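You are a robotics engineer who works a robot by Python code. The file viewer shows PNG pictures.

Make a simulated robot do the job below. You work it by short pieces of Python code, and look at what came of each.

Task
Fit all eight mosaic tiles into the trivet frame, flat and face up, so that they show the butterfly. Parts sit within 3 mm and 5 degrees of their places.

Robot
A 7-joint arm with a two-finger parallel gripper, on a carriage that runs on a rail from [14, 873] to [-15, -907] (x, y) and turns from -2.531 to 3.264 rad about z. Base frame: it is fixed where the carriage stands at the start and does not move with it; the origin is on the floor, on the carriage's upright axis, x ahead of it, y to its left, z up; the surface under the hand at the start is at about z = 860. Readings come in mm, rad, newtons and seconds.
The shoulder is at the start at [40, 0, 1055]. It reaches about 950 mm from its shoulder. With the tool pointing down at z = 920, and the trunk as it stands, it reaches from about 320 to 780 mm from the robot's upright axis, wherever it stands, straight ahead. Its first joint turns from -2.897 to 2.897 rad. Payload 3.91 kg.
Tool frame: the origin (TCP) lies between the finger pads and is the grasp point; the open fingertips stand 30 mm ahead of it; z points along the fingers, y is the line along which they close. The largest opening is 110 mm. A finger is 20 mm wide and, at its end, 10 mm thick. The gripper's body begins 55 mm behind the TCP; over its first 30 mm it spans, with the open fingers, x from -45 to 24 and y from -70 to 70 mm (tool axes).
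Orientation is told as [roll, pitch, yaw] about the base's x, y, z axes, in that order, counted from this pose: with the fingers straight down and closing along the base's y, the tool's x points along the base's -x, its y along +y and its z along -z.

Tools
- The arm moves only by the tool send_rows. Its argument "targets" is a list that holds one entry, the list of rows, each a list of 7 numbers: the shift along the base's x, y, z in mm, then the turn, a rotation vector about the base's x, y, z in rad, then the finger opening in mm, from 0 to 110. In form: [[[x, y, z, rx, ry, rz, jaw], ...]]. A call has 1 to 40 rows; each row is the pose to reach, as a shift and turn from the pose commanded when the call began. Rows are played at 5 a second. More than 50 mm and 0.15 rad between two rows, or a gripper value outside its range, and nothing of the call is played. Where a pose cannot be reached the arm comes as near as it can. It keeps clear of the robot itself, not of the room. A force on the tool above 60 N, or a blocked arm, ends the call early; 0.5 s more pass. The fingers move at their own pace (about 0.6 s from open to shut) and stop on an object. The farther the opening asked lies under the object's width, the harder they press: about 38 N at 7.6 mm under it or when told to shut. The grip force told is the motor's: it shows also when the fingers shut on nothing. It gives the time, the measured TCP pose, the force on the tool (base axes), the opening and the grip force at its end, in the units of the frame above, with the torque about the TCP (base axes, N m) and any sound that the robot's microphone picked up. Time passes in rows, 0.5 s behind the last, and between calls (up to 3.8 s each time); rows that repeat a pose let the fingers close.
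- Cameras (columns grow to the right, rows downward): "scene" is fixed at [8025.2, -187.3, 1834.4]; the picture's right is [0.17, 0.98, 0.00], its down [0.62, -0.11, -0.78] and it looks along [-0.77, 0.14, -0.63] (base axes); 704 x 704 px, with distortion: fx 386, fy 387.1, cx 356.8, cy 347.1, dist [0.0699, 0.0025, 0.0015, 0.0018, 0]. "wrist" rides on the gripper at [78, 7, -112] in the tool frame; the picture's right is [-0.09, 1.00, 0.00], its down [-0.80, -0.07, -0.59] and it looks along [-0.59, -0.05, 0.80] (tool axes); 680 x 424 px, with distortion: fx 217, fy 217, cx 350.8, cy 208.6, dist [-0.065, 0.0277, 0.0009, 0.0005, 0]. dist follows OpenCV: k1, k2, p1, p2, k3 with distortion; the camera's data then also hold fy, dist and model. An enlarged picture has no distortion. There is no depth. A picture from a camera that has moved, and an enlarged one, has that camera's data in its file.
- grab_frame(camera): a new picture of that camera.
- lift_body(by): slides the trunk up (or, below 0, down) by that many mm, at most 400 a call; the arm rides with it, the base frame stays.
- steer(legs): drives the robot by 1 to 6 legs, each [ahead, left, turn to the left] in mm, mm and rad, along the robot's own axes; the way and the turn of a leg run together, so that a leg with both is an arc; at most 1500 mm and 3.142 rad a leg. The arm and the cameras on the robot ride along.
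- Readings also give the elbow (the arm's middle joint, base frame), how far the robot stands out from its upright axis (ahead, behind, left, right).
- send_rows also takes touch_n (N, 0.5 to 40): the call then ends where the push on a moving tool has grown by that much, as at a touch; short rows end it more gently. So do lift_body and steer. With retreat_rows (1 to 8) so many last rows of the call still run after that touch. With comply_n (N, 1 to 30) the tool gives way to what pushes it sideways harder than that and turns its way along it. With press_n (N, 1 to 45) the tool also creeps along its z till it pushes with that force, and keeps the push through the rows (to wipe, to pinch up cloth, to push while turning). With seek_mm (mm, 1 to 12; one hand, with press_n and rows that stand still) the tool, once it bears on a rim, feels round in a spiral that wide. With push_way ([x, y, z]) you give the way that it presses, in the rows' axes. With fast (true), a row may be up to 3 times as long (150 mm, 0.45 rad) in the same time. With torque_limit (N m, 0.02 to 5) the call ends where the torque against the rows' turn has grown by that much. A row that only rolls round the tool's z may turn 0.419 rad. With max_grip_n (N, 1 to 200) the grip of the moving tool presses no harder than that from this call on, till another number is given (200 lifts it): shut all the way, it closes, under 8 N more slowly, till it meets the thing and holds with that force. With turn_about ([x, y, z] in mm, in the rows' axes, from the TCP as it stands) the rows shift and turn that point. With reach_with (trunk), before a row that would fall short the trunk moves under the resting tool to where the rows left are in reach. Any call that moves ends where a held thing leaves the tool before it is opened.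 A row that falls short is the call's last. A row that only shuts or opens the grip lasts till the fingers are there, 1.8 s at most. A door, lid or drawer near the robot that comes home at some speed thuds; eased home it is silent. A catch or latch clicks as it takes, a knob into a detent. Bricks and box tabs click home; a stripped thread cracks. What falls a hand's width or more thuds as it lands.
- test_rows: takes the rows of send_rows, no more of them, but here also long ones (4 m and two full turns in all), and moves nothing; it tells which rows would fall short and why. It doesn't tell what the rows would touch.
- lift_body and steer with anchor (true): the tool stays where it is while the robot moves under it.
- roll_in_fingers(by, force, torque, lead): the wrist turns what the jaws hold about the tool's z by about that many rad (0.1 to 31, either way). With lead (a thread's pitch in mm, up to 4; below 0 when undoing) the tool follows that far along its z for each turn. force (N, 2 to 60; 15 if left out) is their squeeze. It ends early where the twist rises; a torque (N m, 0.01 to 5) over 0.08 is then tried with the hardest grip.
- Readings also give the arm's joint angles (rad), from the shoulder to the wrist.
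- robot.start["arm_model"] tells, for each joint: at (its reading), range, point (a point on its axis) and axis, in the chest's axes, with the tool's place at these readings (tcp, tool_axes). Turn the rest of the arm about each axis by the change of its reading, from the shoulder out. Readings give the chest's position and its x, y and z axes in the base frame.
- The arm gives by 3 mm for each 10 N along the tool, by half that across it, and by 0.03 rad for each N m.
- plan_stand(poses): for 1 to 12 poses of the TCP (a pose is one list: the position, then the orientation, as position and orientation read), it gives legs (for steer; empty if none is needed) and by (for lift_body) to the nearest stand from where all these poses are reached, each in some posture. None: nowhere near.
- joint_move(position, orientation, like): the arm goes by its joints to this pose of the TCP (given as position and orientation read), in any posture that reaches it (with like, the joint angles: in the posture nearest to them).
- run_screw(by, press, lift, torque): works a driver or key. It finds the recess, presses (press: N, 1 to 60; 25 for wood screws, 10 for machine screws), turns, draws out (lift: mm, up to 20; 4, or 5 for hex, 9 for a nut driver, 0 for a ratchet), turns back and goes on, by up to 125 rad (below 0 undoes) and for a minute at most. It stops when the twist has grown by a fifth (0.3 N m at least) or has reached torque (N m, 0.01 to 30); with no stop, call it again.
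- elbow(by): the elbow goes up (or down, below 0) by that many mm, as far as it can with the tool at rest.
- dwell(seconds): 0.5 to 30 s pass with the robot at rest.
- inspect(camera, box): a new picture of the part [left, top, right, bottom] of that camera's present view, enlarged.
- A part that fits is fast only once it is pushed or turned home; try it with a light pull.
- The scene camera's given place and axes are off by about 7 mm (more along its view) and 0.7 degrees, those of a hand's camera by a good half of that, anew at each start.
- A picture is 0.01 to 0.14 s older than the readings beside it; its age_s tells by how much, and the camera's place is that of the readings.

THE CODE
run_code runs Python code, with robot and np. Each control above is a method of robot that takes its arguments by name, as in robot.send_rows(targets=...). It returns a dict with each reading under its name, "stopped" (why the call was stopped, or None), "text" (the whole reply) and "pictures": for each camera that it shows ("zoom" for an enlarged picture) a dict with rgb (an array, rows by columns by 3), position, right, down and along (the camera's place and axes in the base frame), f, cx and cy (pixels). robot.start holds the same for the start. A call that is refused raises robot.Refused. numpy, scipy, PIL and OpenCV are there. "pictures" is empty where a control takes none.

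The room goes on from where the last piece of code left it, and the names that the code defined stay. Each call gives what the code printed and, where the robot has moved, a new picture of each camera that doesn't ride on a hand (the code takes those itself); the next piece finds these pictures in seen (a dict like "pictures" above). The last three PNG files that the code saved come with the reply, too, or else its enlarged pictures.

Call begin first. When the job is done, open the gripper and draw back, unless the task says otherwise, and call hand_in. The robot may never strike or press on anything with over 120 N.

Request:
begin()

```text
The code runs in /workdir/runs/start0.
t: 0.0
position: [413.4, -48.6, 1124.1]
orientation: [0.001, -0.001, 0.001]
ft_force: [-0.8, 0.1, 0.8]
wrist_torque: [0.02, -0.01, -0.01]
gripper_width: 110.2
grip_force: 0.2
joint angles: [0.199, -0.019, 0.068, 1.995, 0.002, 1.166, -0.133]
elbow: [70.8, -4.3, 1436.4]
trunk travel left (down, up): [-500.0, 90.0]
robot x, y, heading: [-2.0, -1.2, -0.002]
stands out: [458.0, 209.0, 1085.0, 1119.0]
chest position: [-0.3, 0.4, 1055.4]
chest axes: [[1.0, 0.0, 0.0], [0.0, 1.0, 0.0], [0.0, 0.0, 1.0]]
at 0 s; pictures: scene
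```

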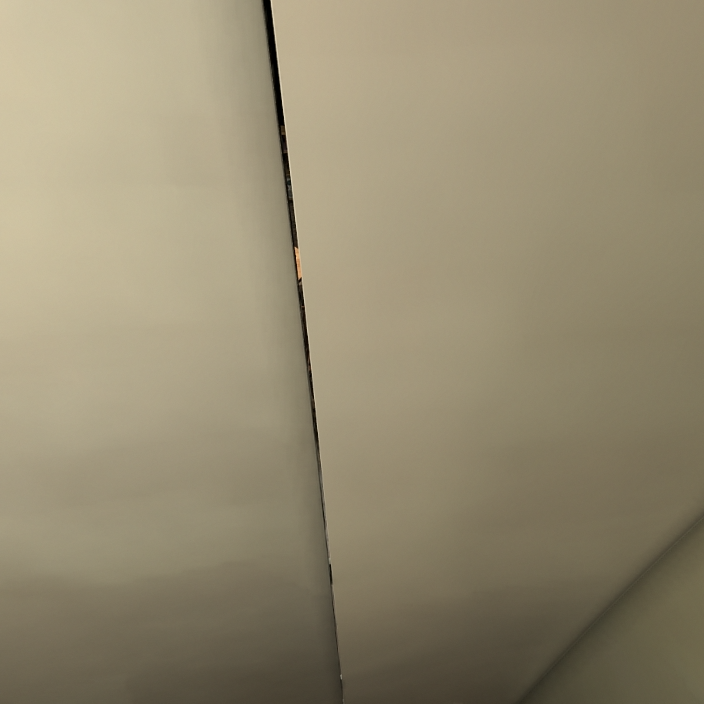

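```python
import numpy as np, cv2
from PIL import Image
print({k:v for k,v in robot.start.items() if k not in('pictures','text')})
r=robot.grab_frame(camera='wrist')
p=r['pictures']['wrist']
print({k:v for k,v in p.items() if k!='rgb'})
print(r['text'])
Image.fromarray(p['rgb']).resize((1360,848),Image.LANCZOS).save('w.png')
```

```text
{'stopped': None, 't': 0.0, 'position': [413.4, -48.6, 1124.1], 'orientation': [0.001, -0.001, 0.001], 'ft_force': [-0.8, 0.1, 0.8], 'wrist_torque': [0.02, -0.01, -0.01], 'gripper_width': 110.2, 'grip_force': 0.2, 'joint angles': [0.199, -0.019, 0.068, 1.995, 0.002, 1.166, -0.133], 'elbow': [70.8, -4.3, 1436.4], 'trunk travel left (down, up)': [-500.0, 90.0], 'robot x, y, heading': [-2.0, -1.2, -0.002], 'stands out': [458.0, 209.0, 1085.0, 1119.0], 'chest position': [-0.3, 0.4, 1055.4], 'chest axes': [[1.0, 0.0, 0.0], [0.0, 1.0, 0.0], [0.0, 0.0, 1.0]], 'arm_model': {'at': [0.19949, -0.01868, 0.06737, 1.99439, 0.00157, 1.16553, -0.13299], 'range': [[-2.86234, 2.86234], [-1.46608, 2.05949], [-2.56563, 2.56563], [0.03491, 2.56563], [-2.86234, 2.86234], [-2.00713, 2.00713], [-3.00197, 3.00197]], 'point': [[40.0, 0.0, -160.0], [40.0, 0.0, 0.0], [37.9, 0.4, 114.0], [70.5, -3.6, 380.6], [190.2, -19.5, 370.0], [413.2, -49.2, 273.5], [413.3, -49.2, 203.5]], 'axis': [[0.0, 0.0, -1.0], [0.1981, 0.9802, 0.0], [-0.0183, 0.0037, 0.9998], [0.1317, 0.9913, -0.0013], [0.911, -0.1215, -0.394], [0.1323, 0.9912, 0.0002], [0.0002, 0.0001, -1.0]], 'slides': [False, False, False, False, False, False, False], 'tcp': [413.3, -49.2, 68.5], 'tool_axes': [[-1.0, -0.0003, -0.0002], [-0.0003, 1.0, 0.0001], [0.0002, 0.0001, -1.0]]}}
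{'position': array([ 334.3,  -42.4, 1235.1]), 'right': array([8.86e-02, 9.96e-01, 8.00e-04]), 'down': array([ 0.8005, -0.0716,  0.5951]), 'along': array([ 0.5928, -0.0521, -0.8037]), 'f': 217.0, 'cx': 350.8, 'cy': 208.6, 'fy': 217.0, 'dist': array([-0.065 ,  0.0277,  0.0009,  0.0005,  0.    ]), 'model': 'radial', 'age_s': 0.032}
taken
at 0 s; pictures: w.png
```

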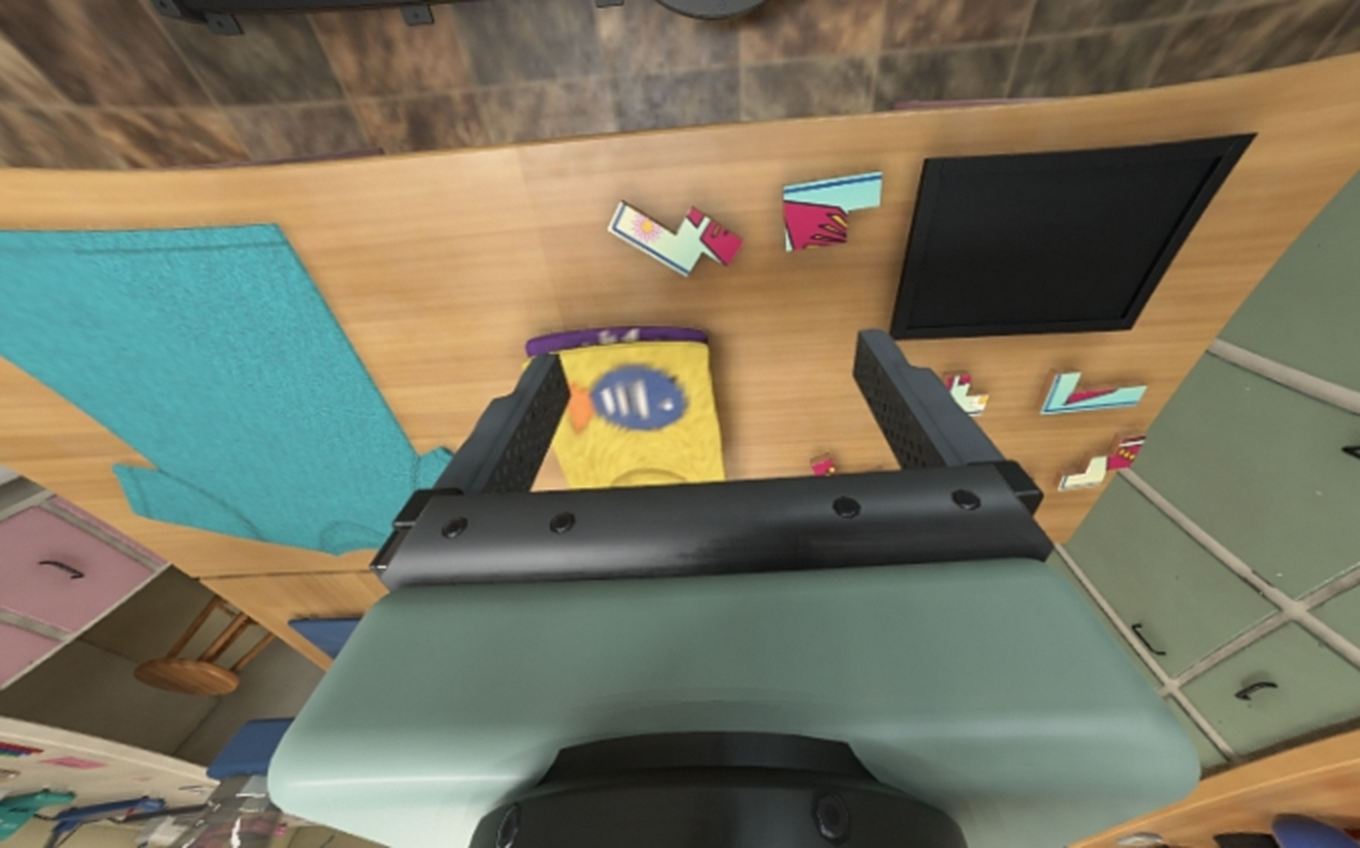

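```python
from scipy.spatial.transform import Rotation as Rot
import pickle, time
def camK(p):
    return np.array([[p['f'],0,p['cx']],[0,p.get('fy',p['f']),p['cy']],[0,0,1.]]), np.array(p.get('dist',np.zeros(5)),float)
def camR(p):
    R=np.stack([p['right'],p['down'],p['along']],1)
    U,S,Vt=np.linalg.svd(R); return U@Vt
def rays(p,uv):
    K,D=camK(p)
    uv=np.asarray(uv,float).reshape(-1,1,2)
    n=cv2.undistortPointsIter(uv,K,D,None,None,(3,50,1e-9)).reshape(-1,2)
    return np.c_[n,np.ones(len(n))]@camR(p).T
def onplane(p,uv,z):
    d=rays(p,uv); t=(z-p['position'][2])/d[:,2]
    return p['position']+d*t[:,None]
def proj(p,X):
    K,D=camK(p)
    X=np.asarray(X,float).reshape(-1,3)
    c=(X-p['position'])@camR(p)
    x=c[:,0]/c[:,2]; y=c[:,1]/c[:,2]; r2=x*x+y*y
    k=1+D[0]*r2+D[1]*r2*r2+D[4]*r2**3
    xd=x*k+2*D[2]*x*y+D[3]*(r2+2*x*x); yd=y*k+D[2]*(r2+2*y*y)+2*D[3]*x*y
    uv=np.c_[K[0,0]*xd+K[0,2],K[1,1]*yd+K[1,2]]
    uv[c[:,2]<=0]=-1e4
    return uv
def ortho(p,x0,x1,y0,y1,z,s=2.0,interp=cv2.INTER_CUBIC):
    # top view: up=+x, left=+y ; pixel (c,r) -> x=x1-r/s, y=y1-c/s
    W=int((y1-y0)*s); H=int((x1-x0)*s)
    c,r=np.meshgrid(np.arange(W),np.arange(H))
    X=np.c_[(x1-r/s).ravel(),(y1-c/s).ravel(),np.full(W*H,z)]
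    uv=proj(p,X).reshape(H,W,2).astype(np.float32)
    return cv2.remap(np.ascontiguousarray(p['rgb']),uv[...,0],uv[...,1],interp)
def grid(im,x0,x1,y0,y1,s,step=50):
    im=im.copy()
    for x in np.arange(np.ceil(x0/step)*step,x1,step):
        r=int(round((x1-x)*s)); cv2.line(im,(0,r),(12,r),(255,0,0),1); cv2.putText(im,'%d'%x,(14,r+4),0,0.4,(255,0,0),1)
    for y in np.arange(np.ceil(y0/step)*step,y1,step):
        c=int(round((y1-y)*s)); cv2.line(im,(c,0),(c,12),(0,0,255),1); cv2.putText(im,'%d'%y,(c-12,24),0,0.4,(0,0,255),1)
    return im
def save(im,n): Image.fromarray(im).save(n)
save(grid(ortho(p,200,900,-300,600,865,1.4),200,900,-300,600,1.4),'o.png')
```

```text
at 0 s; pictures: o.png
```

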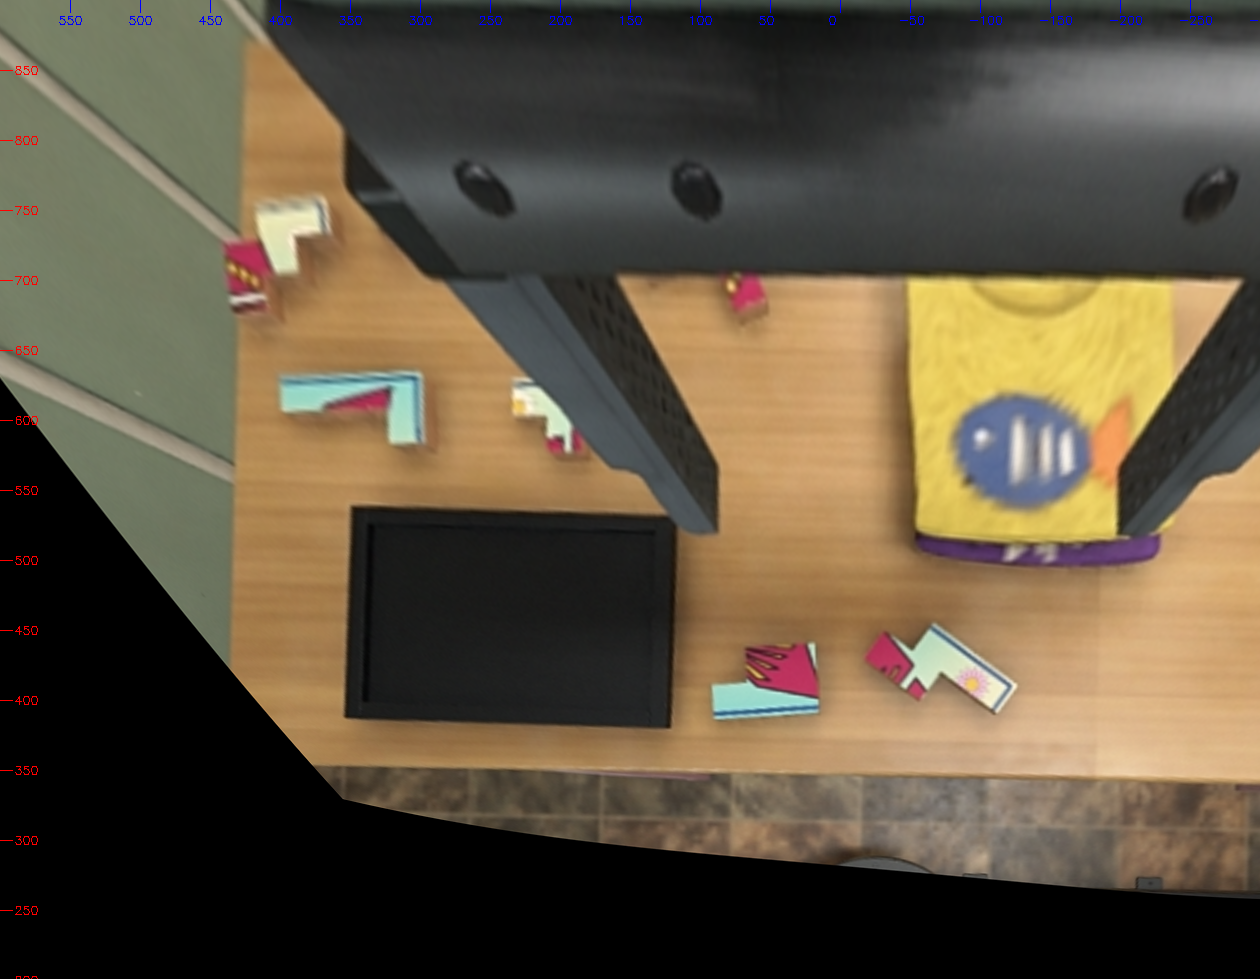

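```python
R0=np.diag([-1.,1,-1])
def o2R(o): return Rot.from_euler('xyz',o).as_matrix()@R0
def R2o(R): return Rot.from_matrix(R@R0.T).as_euler('xyz')
ST={'r':robot.start,'jaw':110}
def brief(r):
    return dict(t=r['t'],pos=r['position'],o=r['orientation'],F=r['ft_force'],T=r['wrist_torque'],w=r['gripper_width'],g=r['grip_force'],stop=r['stopped'])
def upd(r):
    ST['r']=r; return r
def pose(): 
    r=ST['r']; return np.array(r['position'],float),o2R(r['orientation'])
def mkrows(P,R,jaw,step=40,astep=0.12,P0=None,R_0=None):
    if P0 is None: P0,R_0=pose()
    d=np.array(P,float)-P0; rv=Rot.from_matrix(R@R_0.T).as_rotvec()
    n=int(max(1,np.ceil(np.linalg.norm(d)/step),np.ceil(np.linalg.norm(rv)/astep)))
    return [[*(d*k/n),*(rv*k/n),jaw] for k in range(1,n+1)]
def goto(P,o=None,jaw=None,step=40,astep=0.12,hold=1,**kw):
    if jaw is None: jaw=ST['jaw']
    ST['jaw']=jaw
    R=pose()[1] if o is None else (o if np.shape(o)==(3,3) else o2R(o))
    rows=mkrows(P,R,jaw,step,astep); rows+= [rows[-1]]*hold
    rows=[[float(v) for v in r] for r in rows]
    r=upd(robot.send_rows(targets=[rows],**kw))
    if r['stopped']: print('STOP',r['stopped'])
    return r
PICS=[]
def snap(tag=''):
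    r=robot.grab_frame(camera='wrist'); p=dict(r['pictures']['wrist']); p['tag']=tag
    p['tcp'],p['Rt']=pose(); p['jaw']=ST['r']['gripper_width']
    PICS.append(p); return p
def big(p,n='w.png',k=2): Image.fromarray(p['rgb']).resize((680*k,424*k),Image.LANCZOS).save(n)
r=upd(robot.steer(legs=[[0,220,0]])); print(r['text'])
r=goto([620,210,1120],[0,0,0]); print(brief(r))
p=snap(); big(p)
save(grid(ortho(p,300,950,-150,550,870,1.6),300,950,-150,550,1.6),'o.png')
```

```text
t: 1.8
position: [416.7, 171.5, 1123.1]
orientation: [0.001, -0.001, 0.003]
ft_force: [-0.7, -0.4, -0.4]
wrist_torque: [-0.04, 0.01, 0.01]
gripper_width: 110.2
grip_force: 0.0
joint angles: [0.199, -0.019, 0.068, 1.995, 0.002, 1.166, -0.133]
elbow: [72.5, 216.7, 1435.9]
trunk travel left (down, up): [-500.0, 90.0]
robot x, y, heading: [4.3, 219.9, 0.003]
stands out: [458.0, 209.0, 866.0, 1338.0]
chest position: [4.0, 219.8, 1055.2]
chest axes: [[1.0, 0.0015, 0.0], [-0.0015, 1.0, -0.0002], [0.0, 0.0002, 1.0]]
{'t': 4.2, 'pos': [618.7, 211.7, 1118.9], 'o': [0.001, -0.001, 0.003], 'F': [-0.7, -0.1, -0.7], 'T': [0.01, -0.04, 0.0], 'w': 110.2, 'g': 0.0, 'stop': None}
at 4 s; pictures: scene, w.png, o.png
```

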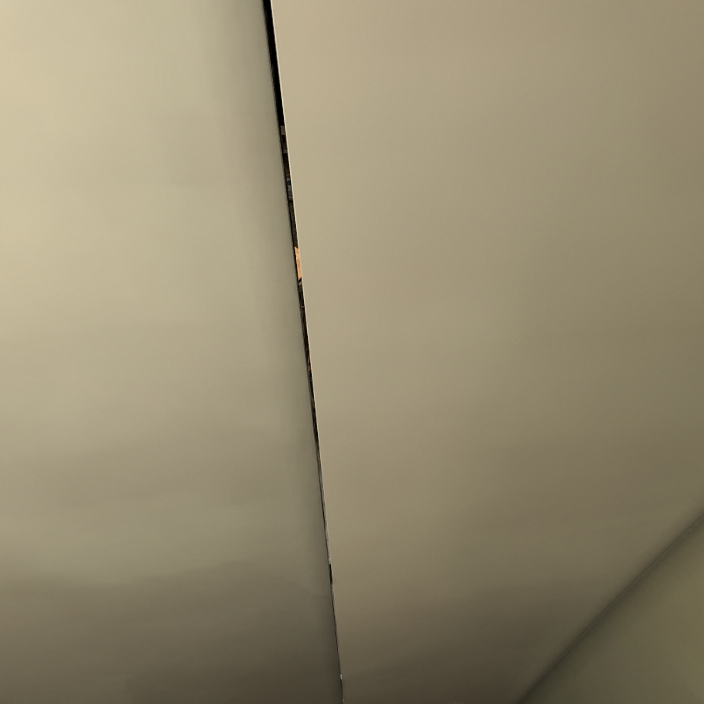

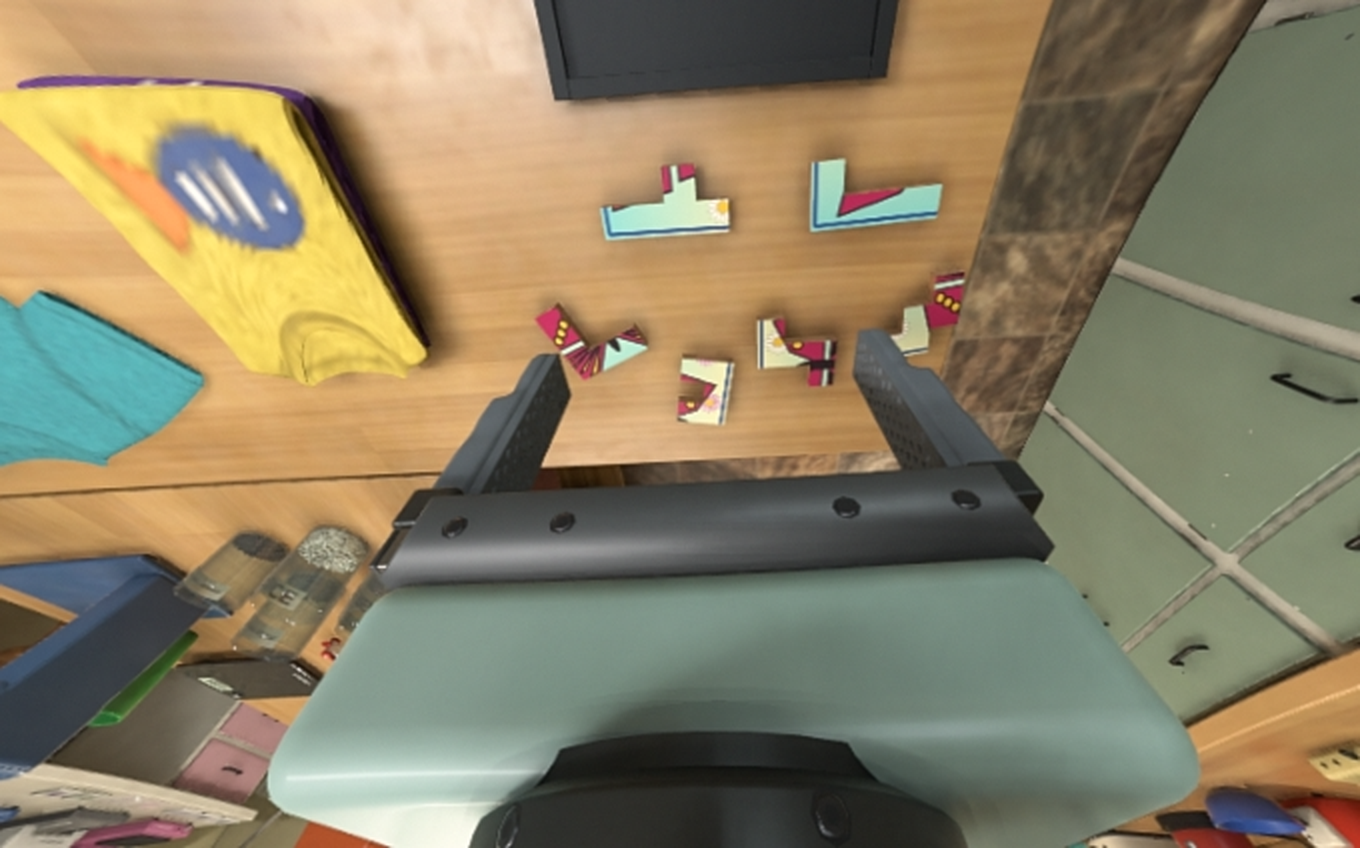

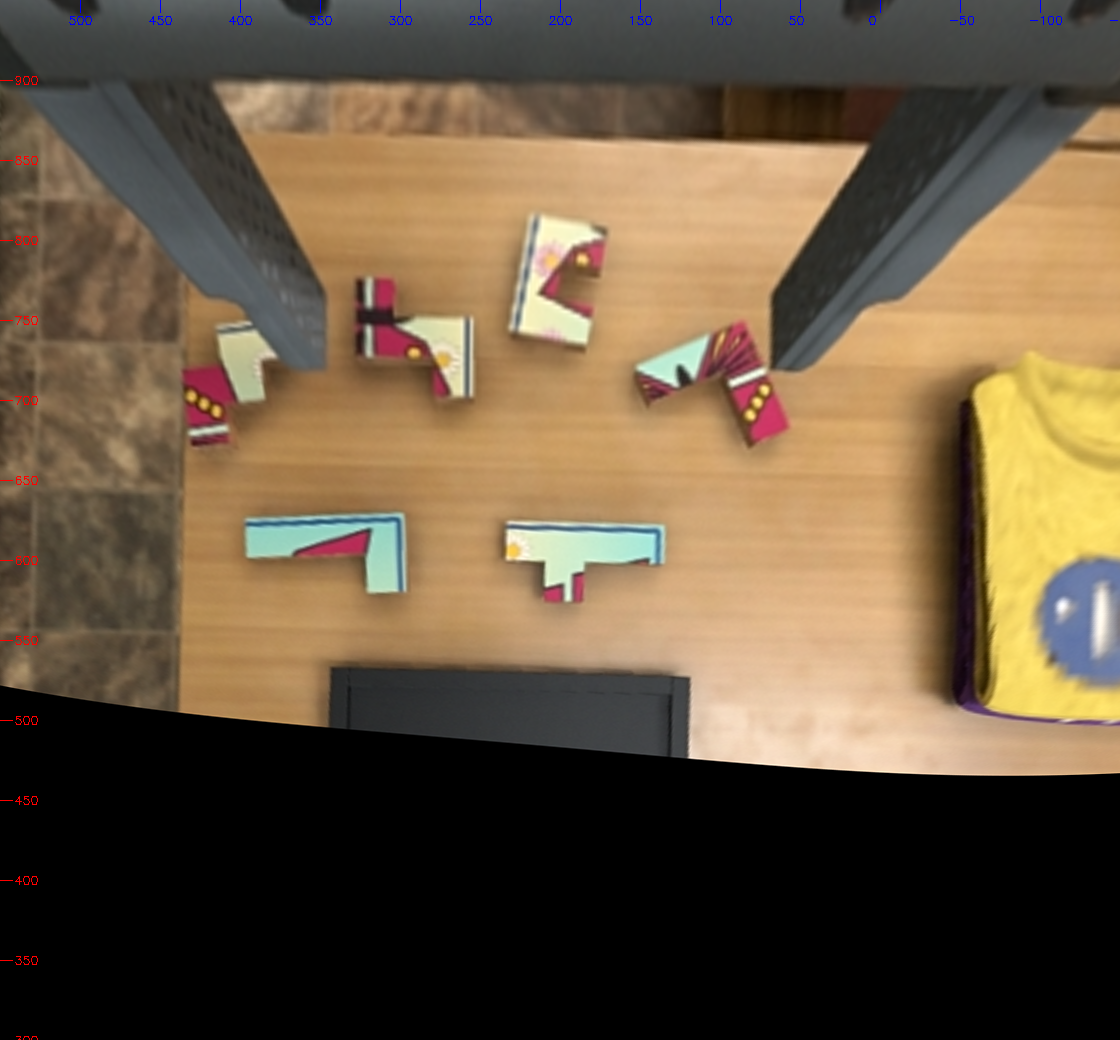

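```python
def zoom(box,tag=''):
    r=robot.inspect(camera='wrist',box=[int(v) for v in box]); p=dict(r['pictures']['zoom']); p['tag']=tag
    p['tcp'],p['Rt']=pose(); p['jaw']=ST['r']['gripper_width']; p['box']=box
    PICS.append(p); return p
z=zoom([255,60,495,225]); print({k:v for k,v in z.items() if k!='rgb'}, z['rgb'].shape)
save(z['rgb'],'z.png')
z2=zoom([290,60,400,170]); print({k:v for k,v in z2.items() if k!='rgb'}, z2['rgb'].shape)
save(z2['rgb'],'z2.png')
```

```text
{'position': array([ 539.7,  219.4, 1230.8]), 'right': array([8.540e-02, 9.964e-01, 8.000e-04]), 'down': array([ 0.8008, -0.0691,  0.5949]), 'along': array([ 0.5928, -0.0502, -0.8038]), 'f': 536.3, 'cx': 277.4, 'cy': 382.1, 'age_s': 0.029, 'tag': '', 'tcp': array([ 618.7,  211.7, 1118.9]), 'Rt': array([[-9.99995000e-01, -3.00099400e-03,  9.96994838e-04],
       [-2.99999400e-03,  9.99994997e-01,  1.00299533e-03],
       [-9.99999833e-04,  9.99999333e-04, -9.99999000e-01]]), 'jaw': 110.2, 'box': [255, 60, 495, 225]} (423, 680, 3)
{'position': array([ 539.7,  219.4, 1230.8]), 'right': array([8.540e-02, 9.964e-01, 8.000e-04]), 'down': array([ 0.8008, -0.0691,  0.5949]), 'along': array([ 0.5928, -0.0502, -0.8038]), 'f': 801.3, 'cx': 362.4, 'cy': 566.2, 'age_s': 0.029, 'tag': '', 'tcp': array([ 618.7,  211.7, 1118.9]), 'Rt': array([[-9.99995000e-01, -3.00099400e-03,  9.96994838e-04],
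       [-2.99999400e-03,  9.99994997e-01,  1.00299533e-03],
       [-9.99999833e-04,  9.99999333e-04, -9.99999000e-01]]), 'jaw': 110.2, 'box': [290, 60, 400, 170]} (423, 680, 3)
at 4 s; pictures: z.png, z2.png
```

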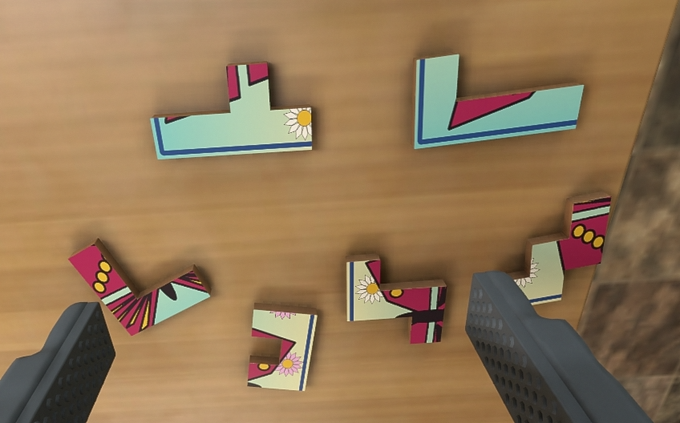

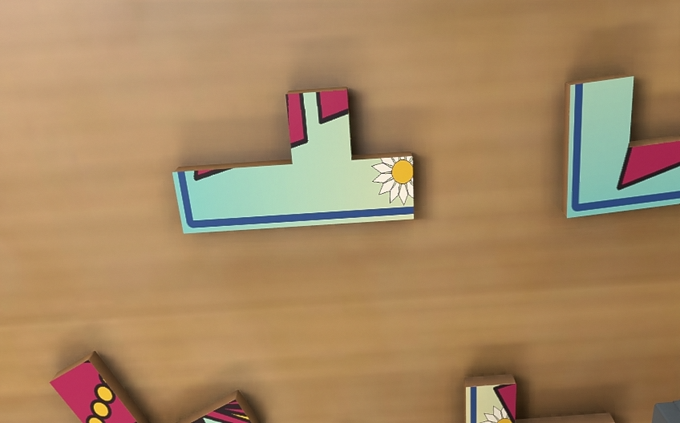

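```python
T0={'P':(412,45),'N':(422,-72),'L':(608,345),'Y':(605,185),'V':(712,105),'U':(775,200),'Z':(738,290),'W':(708,400)}
def zoom_at(X,rad,tag='',base=None):
    b=base or snap('base')
    X=np.array(X,float)
    a=np.linspace(0,2*np.pi,24,endpoint=False)
    uv=proj(b,X+np.c_[rad*np.cos(a),rad*np.sin(a),0*a])
    l,t=uv.min(0); r_,bt=uv.max(0)
    box=[max(0,int(l)),max(0,int(t)),min(680,int(r_)+1),min(424,int(bt)+1)]
    if box[2]-box[0]<10 or box[3]-box[1]<10: return None
    return zoom(box,tag)
def tileview(p,c,z=872,h=70,s=3): return ortho(p,c[0]-h,c[0]+h,c[1]-h,c[1]+h,z,s)
def mosaic(ims,nc):
    ims=list(ims)
    while len(ims)%nc: ims.append(np.zeros_like(ims[0]))
    return np.vstack([np.hstack(ims[i:i+nc]) for i in range(0,len(ims),nc)])
V={}
r=goto([690,270,1100],[0,0,0]); print(brief(r)); b=snap('base')
for k in 'ZWU': V[k]=zoom_at([*T0[k],870],60,k,b)
r=goto([670,150,1100],[0,0,0]); print(brief(r)); b=snap('base')
for k in 'V': V[k]=zoom_at([*T0[k],870],60,k,b)
r=goto([570,260,1100],[0,0,0]); print(brief(r)); b=snap('base')
for k in 'LY': V[k]=zoom_at([*T0[k],870],60,k,b)
r=goto([420,230,1100],[0,0,0]); print(brief(r)); b=snap('base')
V['F']=zoom_at([455,235,870],125,'F',b)
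r=goto([400,0,1100],[0,0,0]); print(brief(r)); b=snap('base')
for k in 'PN': V[k]=zoom_at([*T0[k],870],60,k,b)
save(mosaic([tileview(V[k],T0[k]) for k in T0],4),'tiles.png')
save(V['F']['rgb'],'F.png')
```

```text
{'t': 5.3, 'pos': [688.7, 268.8, 1102.9], 'o': [-0.003, 0.002, -0.009], 'F': [0.2, 0.0, -0.3], 'T': [0.01, -0.01, -0.01], 'w': 110.2, 'g': 0.1, 'stop': None}
{'t': 6.8, 'pos': [673.5, 147.9, 1099.6], 'o': [0.0, 0.003, 0.002], 'F': [0.2, -0.1, -0.3], 'T': [0.0, 0.03, -0.01], 'w': 110.2, 'g': 0.1, 'stop': None}
{'t': 8.2, 'pos': [569.9, 260.6, 1102.3], 'o': [-0.002, 0.003, 0.002], 'F': [0.4, -0.3, -0.1], 'T': [0.02, 0.02, -0.01], 'w': 110.2, 'g': 0.1, 'stop': None}
{'t': 9.8, 'pos': [420.6, 230.4, 1097.1], 'o': [0.006, -0.009, 0.002], 'F': [0.3, -0.2, 0.6], 'T': [0.01, 0.04, 0.03], 'w': 110.2, 'g': 0.0, 'stop': None}
{'t': 11.6, 'pos': [397.7, 0.8, 1099.5], 'o': [-0.004, 0.004, -0.004], 'F': [0.1, 0.4, -0.2], 'T': [-0.02, 0.02, -0.01], 'w': 110.2, 'g': 0.1, 'stop': None}
at 12 s; pictures: scene, tiles.png, F.png
```

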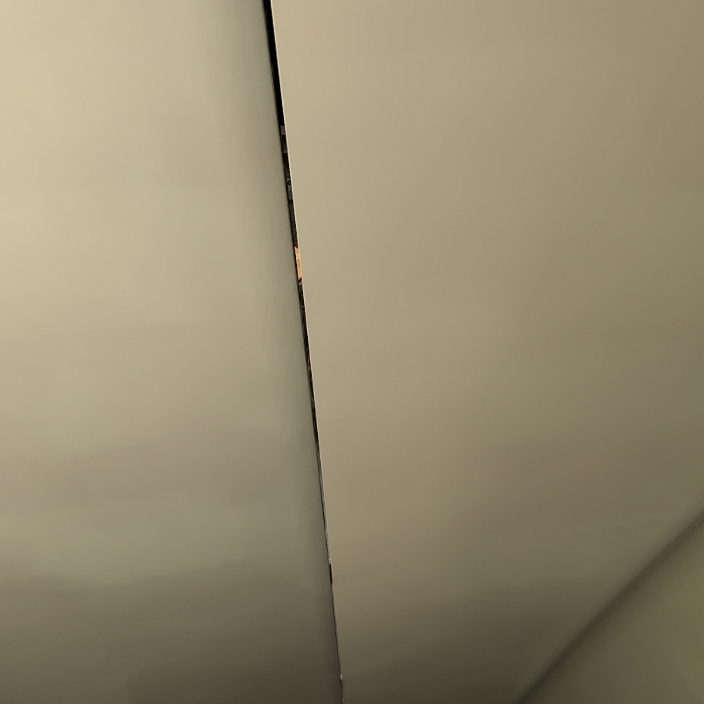

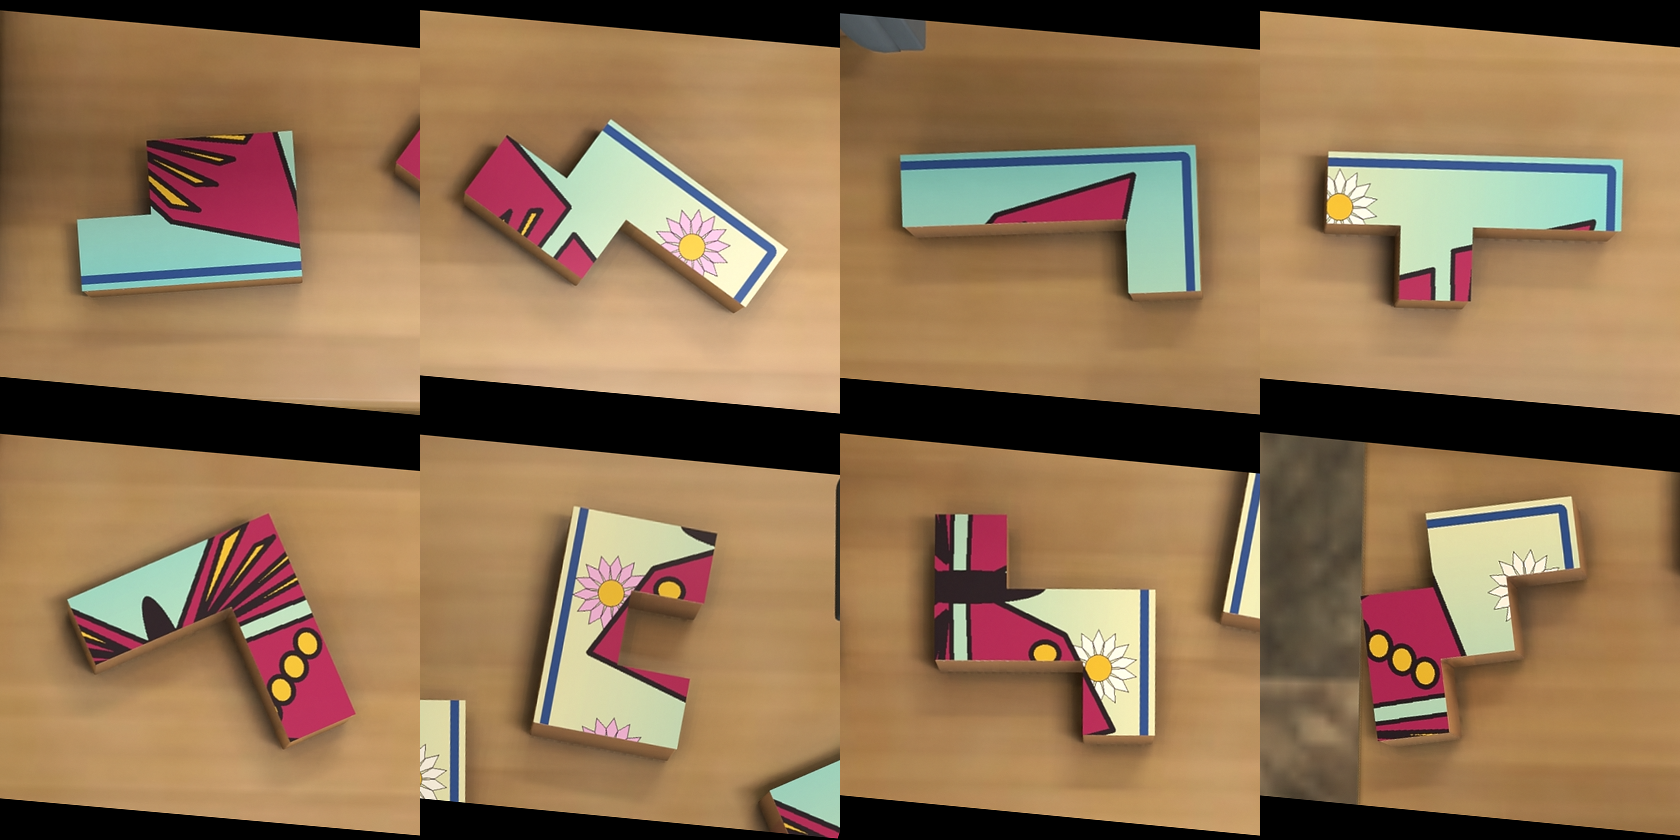

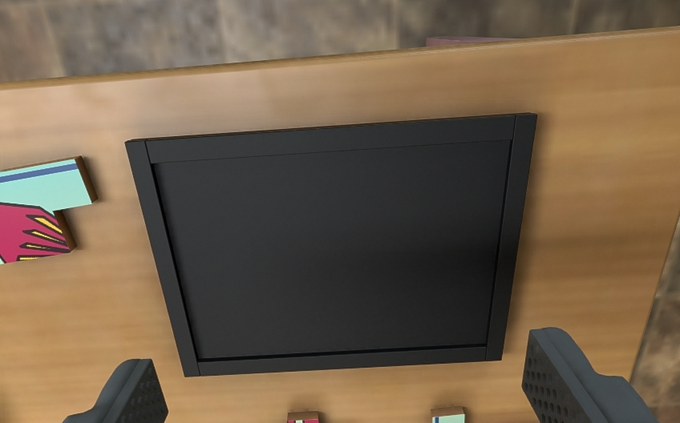

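```python
def err(P,R):
    p_,R_=pose(); return np.array(P)-p_, Rot.from_matrix(R@R_.T).as_rotvec()
def rel(rows,**kw):
    rows=[[float(v) for v in r] for r in rows]
    r=upd(robot.send_rows(targets=[rows],**kw))
    if r['stopped']: print('STOP',r['stopped'])
    return r
r=goto([560,200,1080],[0,0,0]); print(brief(r))
for i in range(3):
    r=rel([[0,0,0,0,0,0,110]]*2); print('still',r['position'],r['orientation'],r['t'])
for i in range(4):
    r=goto([560,200,1080],[0,0,0]); print('corr',r['position'],r['orientation'],r['t'])
for i in range(6):
    r=rel([[0.3,0,0,0,0,0,110]]*2); print('step',r['position'],r['orientation'],r['joint angles'])
for i in range(6):
    r=rel([[-0.3,0,0,0,0,0,110]]*2); print('step-',r['position'],r['orientation'],r['joint angles'])
print(r['text'])
```

```text
{'t': 13.7, 'pos': [562.0, 197.1, 1077.7], 'o': [0.001, -0.002, 0.004], 'F': [0.6, -0.3, -0.7], 'T': [0.02, -0.04, -0.01], 'w': 110.2, 'g': 0.0, 'stop': None}
still [561.9, 197.0, 1077.8] [0.003, -0.004, 0.004] 14.1
still [561.8, 196.9, 1077.8] [0.003, -0.004, 0.004] 14.6
still [561.8, 197.0, 1077.8] [0.003, -0.004, 0.004] 15.1
corr [559.6, 201.1, 1081.3] [0.002, 0.006, -0.004] 16.0
corr [560.6, 199.6, 1079.9] [-0.006, -0.002, 0.006] 16.5
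corr [559.4, 202.1, 1080.0] [0.0, -0.003, -0.005] 17.1
corr [559.3, 199.4, 1081.2] [0.002, 0.002, 0.002] 17.8
step [561.1, 199.0, 1080.6] [0.002, 0.002, 0.002] [0.038, 0.37, -0.005, 1.613, 0.003, 1.161, -0.045]
step [561.0, 199.0, 1080.6] [0.002, 0.002, 0.002] [0.038, 0.37, -0.005, 1.613, 0.003, 1.161, -0.045]
step [561.0, 199.0, 1080.6] [0.002, 0.002, 0.002] [0.038, 0.37, -0.005, 1.613, 0.003, 1.161, -0.045]
step [561.0, 199.0, 1080.6] [0.002, 0.002, 0.002] [0.038, 0.37, -0.005, 1.613, 0.003, 1.161, -0.045]
step [560.2, 198.7, 1080.4] [0.002, 0.002, 0.002] [0.038, 0.374, -0.005, 1.609, 0.003, 1.162, -0.045]
step [560.1, 198.7, 1080.5] [0.002, 0.002, 0.002] [0.038, 0.374, -0.005, 1.609, 0.003, 1.162, -0.045]
step- [560.1, 198.7, 1080.5] [0.002, 0.002, 0.002] [0.038, 0.374, -0.005, 1.609, 0.003, 1.162, -0.045]
step- [560.1, 198.7, 1080.5] [0.002, 0.002, 0.002] [0.038, 0.374, -0.005, 1.609, 0.003, 1.162, -0.045]
step- [560.5, 198.6, 1081.2] [0.002, 0.002, 0.002] [0.038, 0.37, -0.005, 1.613, 0.003, 1.161, -0.045]
step- [560.5, 198.6, 1081.2] [0.002, 0.002, 0.002] [0.038, 0.37, -0.005, 1.613, 0.003, 1.161, -0.045]
step- [560.5, 198.6, 1081.2] [0.002, 0.002, 0.002] [0.038, 0.37, -0.005, 1.613, 0.003, 1.161, -0.045]
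step- [558.3, 198.7, 1081.1] [0.002, 0.002, 0.002] [0.038, 0.368, -0.005, 1.616, 0.003, 1.159, -0.045]
t: 23.9
position: [558.3, 198.7, 1081.1]
orientation: [0.002, 0.002, 0.002]
ft_force: [-0.7, 0.5, 0.3]
wrist_torque: [0.01, -0.02, -0.05]
gripper_width: 110.2
grip_force: 0.0
joint angles: [0.038, 0.368, -0.005, 1.616, 0.003, 1.159, -0.045]
elbow: [213.1, 213.7, 1395.3]
joints allow a turn about the tool's z of: [3.84, -3.84]
trunk travel left (down, up): [-500.0, 90.0]
robot x, y, heading: [5.4, 220.7, -0.001]
stands out: [601.0, 209.0, 865.0, 1339.0]
chest position: [3.3, 220.2, 1053.9]
chest axes: [[1.0, 0.0015, 0.0001], [-0.0015, 1.0, 0.0], [-0.0001, 0.0, 1.0]]
at 24 s; pictures: scene
```

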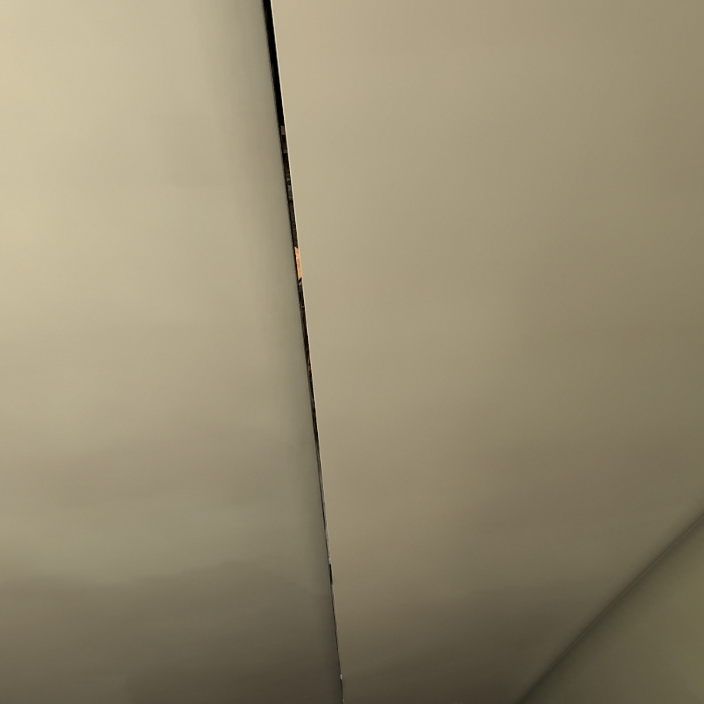

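```python
CMD={'P':np.array([559.8,199.2,1080.7]),'R':o2R([0,0,0])}
LOG=[]
def play(wps,jaw=None,**kw):
    # wps: list of (P,R[,jaw]) absolute commanded poses
    if jaw is None: jaw=ST['jaw']
    rows=[]
    for w in wps:
        j=w[2] if len(w)>2 else jaw
        rows.append([*(np.array(w[0],float)-CMD['P']),*Rot.from_matrix(w[1]@CMD['R'].T).as_rotvec(),j])
    rows=[[float(v) for v in r] for r in rows]
    r=upd(robot.send_rows(targets=[rows],**kw))
    ST['jaw']=rows[-1][6]
    if r['stopped']:
        print('STOP',r['stopped']); CMD['P'],CMD['R']=pose(); CMD['lost']=True
    else:
        CMD['P']=np.array(wps[-1][0],float); CMD['R']=wps[-1][1]
        e=err(CMD['P'],CMD['R']); LOG.append((CMD['P'].copy(),CMD['R'].copy(),-e[0],-e[1]))
        if np.linalg.norm(e[0])>5 or np.linalg.norm(e[1])>0.025: print('OFF',np.round(e[0],1),np.round(e[1],3),r['text'][:400])
    return r
def path(P0,R_0,P,R,step=40,astep=0.13):
    d=np.array(P,float)-P0; rv=Rot.from_matrix(R@R_0.T).as_rotvec()
    n=int(max(1,np.ceil(np.linalg.norm(d)/step),np.ceil(np.linalg.norm(rv)/astep)))
    return [(P0+d*k/n,Rot.from_rotvec(rv*k/n).as_matrix()@R_0) for k in range(1,n+1)]
def go(P=None,o=None,jaw=None,step=40,astep=0.13,hold=2,**kw):
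    if P is None: P=CMD['P']
    R=CMD['R'] if o is None else (o if np.shape(o)==(3,3) else o2R(o))
    w=path(CMD['P'],CMD['R'],P,R,step,astep); w+=[w[-1]]*hold
    while len(w)>40:
        play(w[:38],jaw,**kw); w=w[38:]
    return play(w,jaw,**kw)
VID=[0]
def stamp(p,tag):
    p['tag']=tag; p['tcp'],p['Rt']=pose(); p['jaw']=ST['r']['gripper_width']; p['cP']=CMD['P'].copy(); p['cR']=CMD['R'].copy(); p['t']=ST['r']['t']; p['q']=ST['r']['joint angles']
    PICS.append(p); return p
def snap(tag='base'): return stamp(dict(robot.grab_frame(camera='wrist')['pictures']['wrist']),tag)
def zoom(box,tag=''):
    p=dict(robot.inspect(camera='wrist',box=[int(v) for v in box])['pictures']['zoom']); p['box']=box; return stamp(p,tag)
def Rz(a): return Rot.from_rotvec([0,0,a]).as_matrix()
CAL=[]
def calview(c,yaw,h,pitch=0,roll=0,back=0,keys='LY'):
    R=Rz(yaw)@o2R([roll,pitch,0])
    # put c on the ray ~20 deg off the tool axis from the camera
    d=R@np.array([-np.sin(0.33),0,np.cos(0.33)]); cam=np.array([c[0],c[1],872])-d*h/(-d[2])
    P=cam-R@np.array([78,7,-112.])
    assert P[2]>945,P
    r=go(P,R); b=snap(); vs=[b]
    for k in keys:
        z=zoom_at([*T0[k],872],52,k,b)
        if z is not None: vs.append(z)
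    CAL.append(vs); print(np.round(P),np.round(LOG[-1][2],1),np.round(LOG[-1][3],3))
c=(607,265)
calview(c,0,300); calview(c,0,220); calview(c,0.7,300); calview(c,1.5,330,keys='LYZ'); calview(c,0.7,280,pitch=0.25)
calview(c,0,300,pitch=0.3); calview(c,-0.7,300,roll=0.2); calview(c,-1.5,330,keys='LYV'); calview(c,-0.7,260,pitch=-0.2); calview(c,0,300,roll=-0.25)
save(mosaic([cv2.resize(v[0]['rgb'],(408,254)) for v in CAL],4),'m.png')
```

```text
[ 582.  258. 1060.] [0.3 0.8 0.1] [0.002 0.003 0.002]
[610. 258. 980.] [ 0.4  0.7 -0.4] [0.002 0.002 0.002]
[ 593.  244. 1060.] [-0.9 -3.   0.3] [ 0.004 -0.002  0.007]
[ 612.  230. 1090.] [-2.2  0.   0.1] [0.001 0.001 0.003]
[ 631.  276. 1024.] [-0.5 -1.4  0.6] [0.002 0.002 0.002]
[ 639.  258. 1042.] [-1.1 -0.4  0.2] [0.006 0.001 0.001]
[ 557.  248. 1061.] [-0.9  0.7 -1.1] [ 0.001 -0.002  0.001]
[ 598.  299. 1090.] [ 0.5 -0.7  1.5] [-0.002  0.002  0.002]
[ 561.  294. 1038.] [0.3 1.2 1.3] [ 0.001 -0.005  0.003]
[ 579.  307. 1065.] [ 0.3 -0.  -0.4] [0.006 0.    0.001]
at 41 s; pictures: scene, m.png
```

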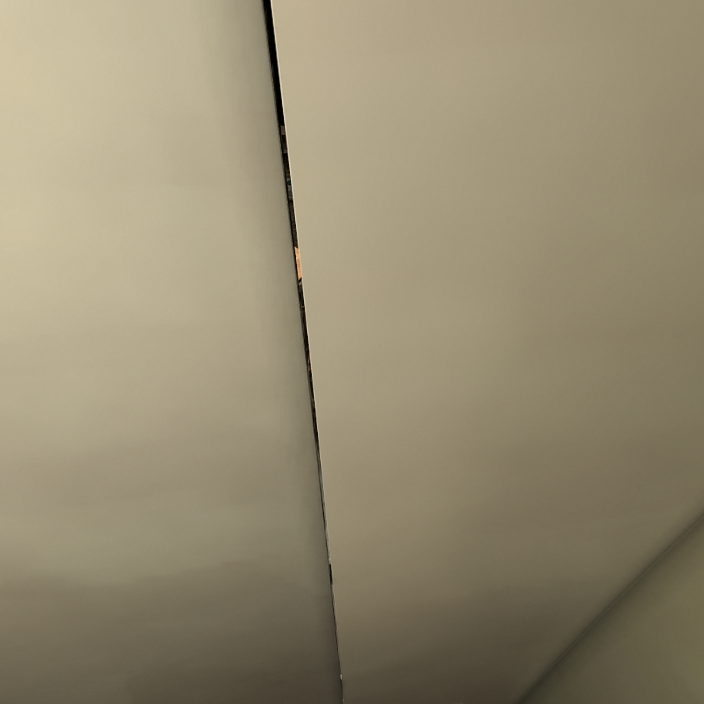

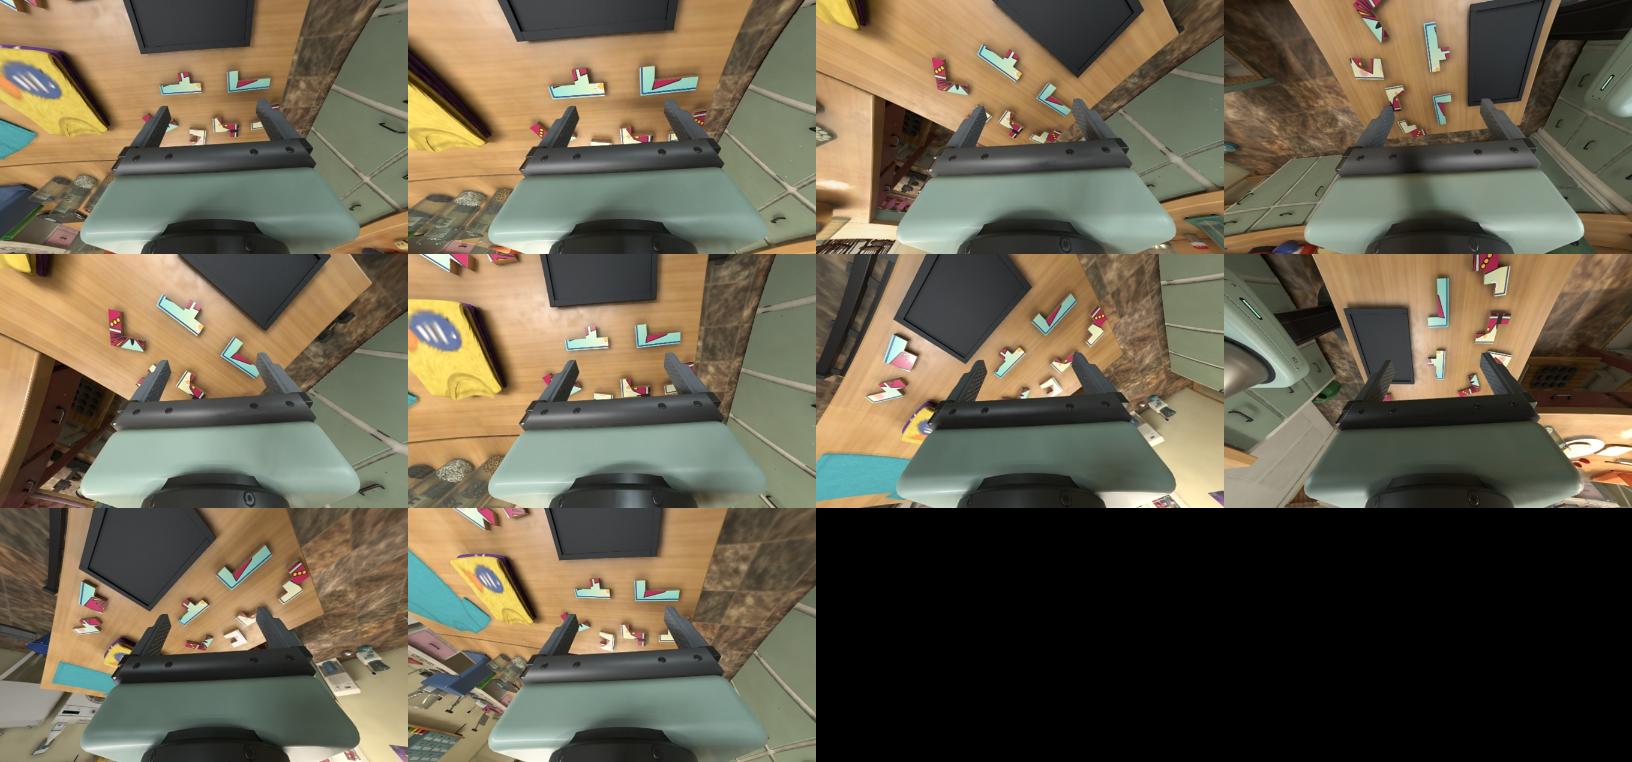

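```python
from scipy.optimize import least_squares
from scipy.ndimage import map_coordinates, gaussian_filter, gaussian_filter1d
LAY=["YPPPLLLL","YPPVVVNL","YYWZZVNN","YWWZUVUN","WWZZUUUN"]
CELLS={k:[(r,c) for r in range(5) for c in range(8) if LAY[r][c]==k] for k in 'PNLYVUZW'}
G={'pitch':25.0,'gap':0.3,'ztop':872.}
def gridpoly(cells):
    S=set(cells); E={}
    for r,c in cells:   # CCW seen from above (X up, Y left)
        if (r-1,c) not in S: E[(r,c+1)]=(r,c)
        if (r,c-1) not in S: E[(r,c)]=(r+1,c)
        if (r+1,c) not in S: E[(r+1,c)]=(r+1,c+1)
        if (r,c+1) not in S: E[(r+1,c+1)]=(r,c+1)
    s=min(E); L=[s]
    while E[L[-1]]!=s: L.append(E[L[-1]])
    L=np.array(L); d0=L-np.roll(L,1,0); d1=np.roll(L,-1,0)-L
    return L[np.any(d0!=d1,1)]
GP={k:gridpoly(v) for k,v in CELLS.items()}
CEN={k:np.mean(v,0)+0.5 for k,v in CELLS.items()}
def g2l(k,rc,pitch=None):  # grid (r,c) -> tile-local mm
    return -(np.asarray(rc,float)-CEN[k])*(pitch or G['pitch'])
def lpoly(k,pitch=None,gap=None):
    Q=g2l(k,GP[k],pitch); g=G['gap'] if gap is None else gap
    d1=np.roll(Q,-1,0)-Q; d1/=np.linalg.norm(d1,axis=1)[:,None]; d0=np.roll(d1,1,0)
    nin=lambda d:np.c_[-d[:,1],d[:,0]]
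    return Q+g*(nin(d0)+nin(d1))
def R2(a): return np.array([[np.cos(a),-np.sin(a)],[np.sin(a),np.cos(a)]])
def l2w(T,Q,z): 
    Q=np.asarray(Q,float).reshape(-1,2); return np.c_[Q@R2(T[2]).T+np.asarray(T[:2]),np.full(len(Q),z)]
clicks={'P':((0,0),[((0,1),(302,277)),((0,4),(82,291)),((2,1),(293,131))]),
'N':((420,0),[((5,8),(788,248)),((2,8),(610,120)),((1,6),(465,193))]),
'L':((840,0),[((0,4),(902,155)),((0,8),(1196,145)),((2,8),(1201,291))]),
'Y':((1260,0),[((0,0),(1622,159)),((4,0),(1329,152)),((3,2),(1399,300))]),
'V':((0,420),[((1,3),(68,600)),((1,6),(269,514)),((4,6),(355,714))]),
'U':((420,420),[((5,4),(574,506)),((5,7),(534,722)),((3,4),(717,533))]),
'Z':((840,420),[((2,5),(935,515)),((5,4),(1155,589)),((5,2),(1155,736))]),
'W':((1260,420),[((5,0),(1572,497)),((5,2),(1426,513)),((2,3),(1378,741))])}
def rigid2(A,B):
    a=A-A.mean(0); b=B-B.mean(0); th=np.arctan2((a[:,0]*b[:,1]-a[:,1]*b[:,0]).sum(),(a*b).sum())
    t=B.mean(0)-R2(th)@A.mean(0); return np.array([*t,th])
TP={}
for k,(off,cl) in clicks.items():
    A=np.array([g2l(k,c[0]) for c in cl]); B=np.array([[T0[k][0]+70-(c[1][1]-off[1])/3,T0[k][1]+70-(c[1][0]-off[0])/3] for c in cl])
    TP[k]=rigid2(A,B); print(k,np.round(TP[k][:2],1),round(np.degrees(TP[k][2]),1),np.abs(l2w(TP[k],A,0)[:,:2]-B).max().round(1))
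def localview(p,k,T,z,s=4,h=None):
    # picture of the tile in board layout
    W=int(8*25*s); H=int(5*25*s); c,r=np.meshgrid(np.arange(W)+.5,np.arange(H)+.5)
    Q=g2l(k,np.c_[r.ravel()/s/25,c.ravel()/s/25]); uv=proj(p,l2w(T,Q,z)).reshape(H,W,2).astype(np.float32)
    return cv2.remap(np.ascontiguousarray(p['rgb']),uv[...,0],uv[...,1],cv2.INTER_CUBIC)
out=np.zeros((500,800,3),np.uint8)
for k in CELLS:
    im=localview(V[k],k,TP[k],872)
    for r_,c_ in CELLS[k]: out[r_*100:r_*100+100,c_*100:c_*100+100]=im[r_*100:r_*100+100,c_*100:c_*100+100]
save(out,'sol.png')
Rs=[p['Rt'].T@camR(p) for p in PICS]; ts=[p['Rt'].T@(p['position']-p['tcp']) for p in PICS]
HE0=(np.mean(ts,0),Rot.from_matrix(np.array(Rs)).mean().as_matrix()); print(HE0,np.std(ts,0),np.std(Rs,0).max())
```

```text
P [409.7  47.6] -176.5 1.0
N [421.5 -70.3] 53.8 1.3
L [611.2 337.6] 2.0 1.3
Y [606.1 185.9] -91.4 1.4
V [715.6  99.4] 23.3 1.6
U [776.  203.8] -100.5 1.1
Z [739.4 292. ] 89.9 1.0
W [715.9 403.8] -173.5 1.0
(array([  78.62064242,    6.86815712, -111.93448482]), array([[-8.80404856e-02, -8.01322817e-01, -5.91718358e-01],
       [ 9.96116839e-01, -7.10269513e-02, -5.20232186e-02],
       [-3.40558963e-04, -5.94000770e-01,  8.04464399e-01]])) [0.52585728 0.81144884 0.85114194] 0.001385234937797985
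at 41 s; pictures: sol.png
```

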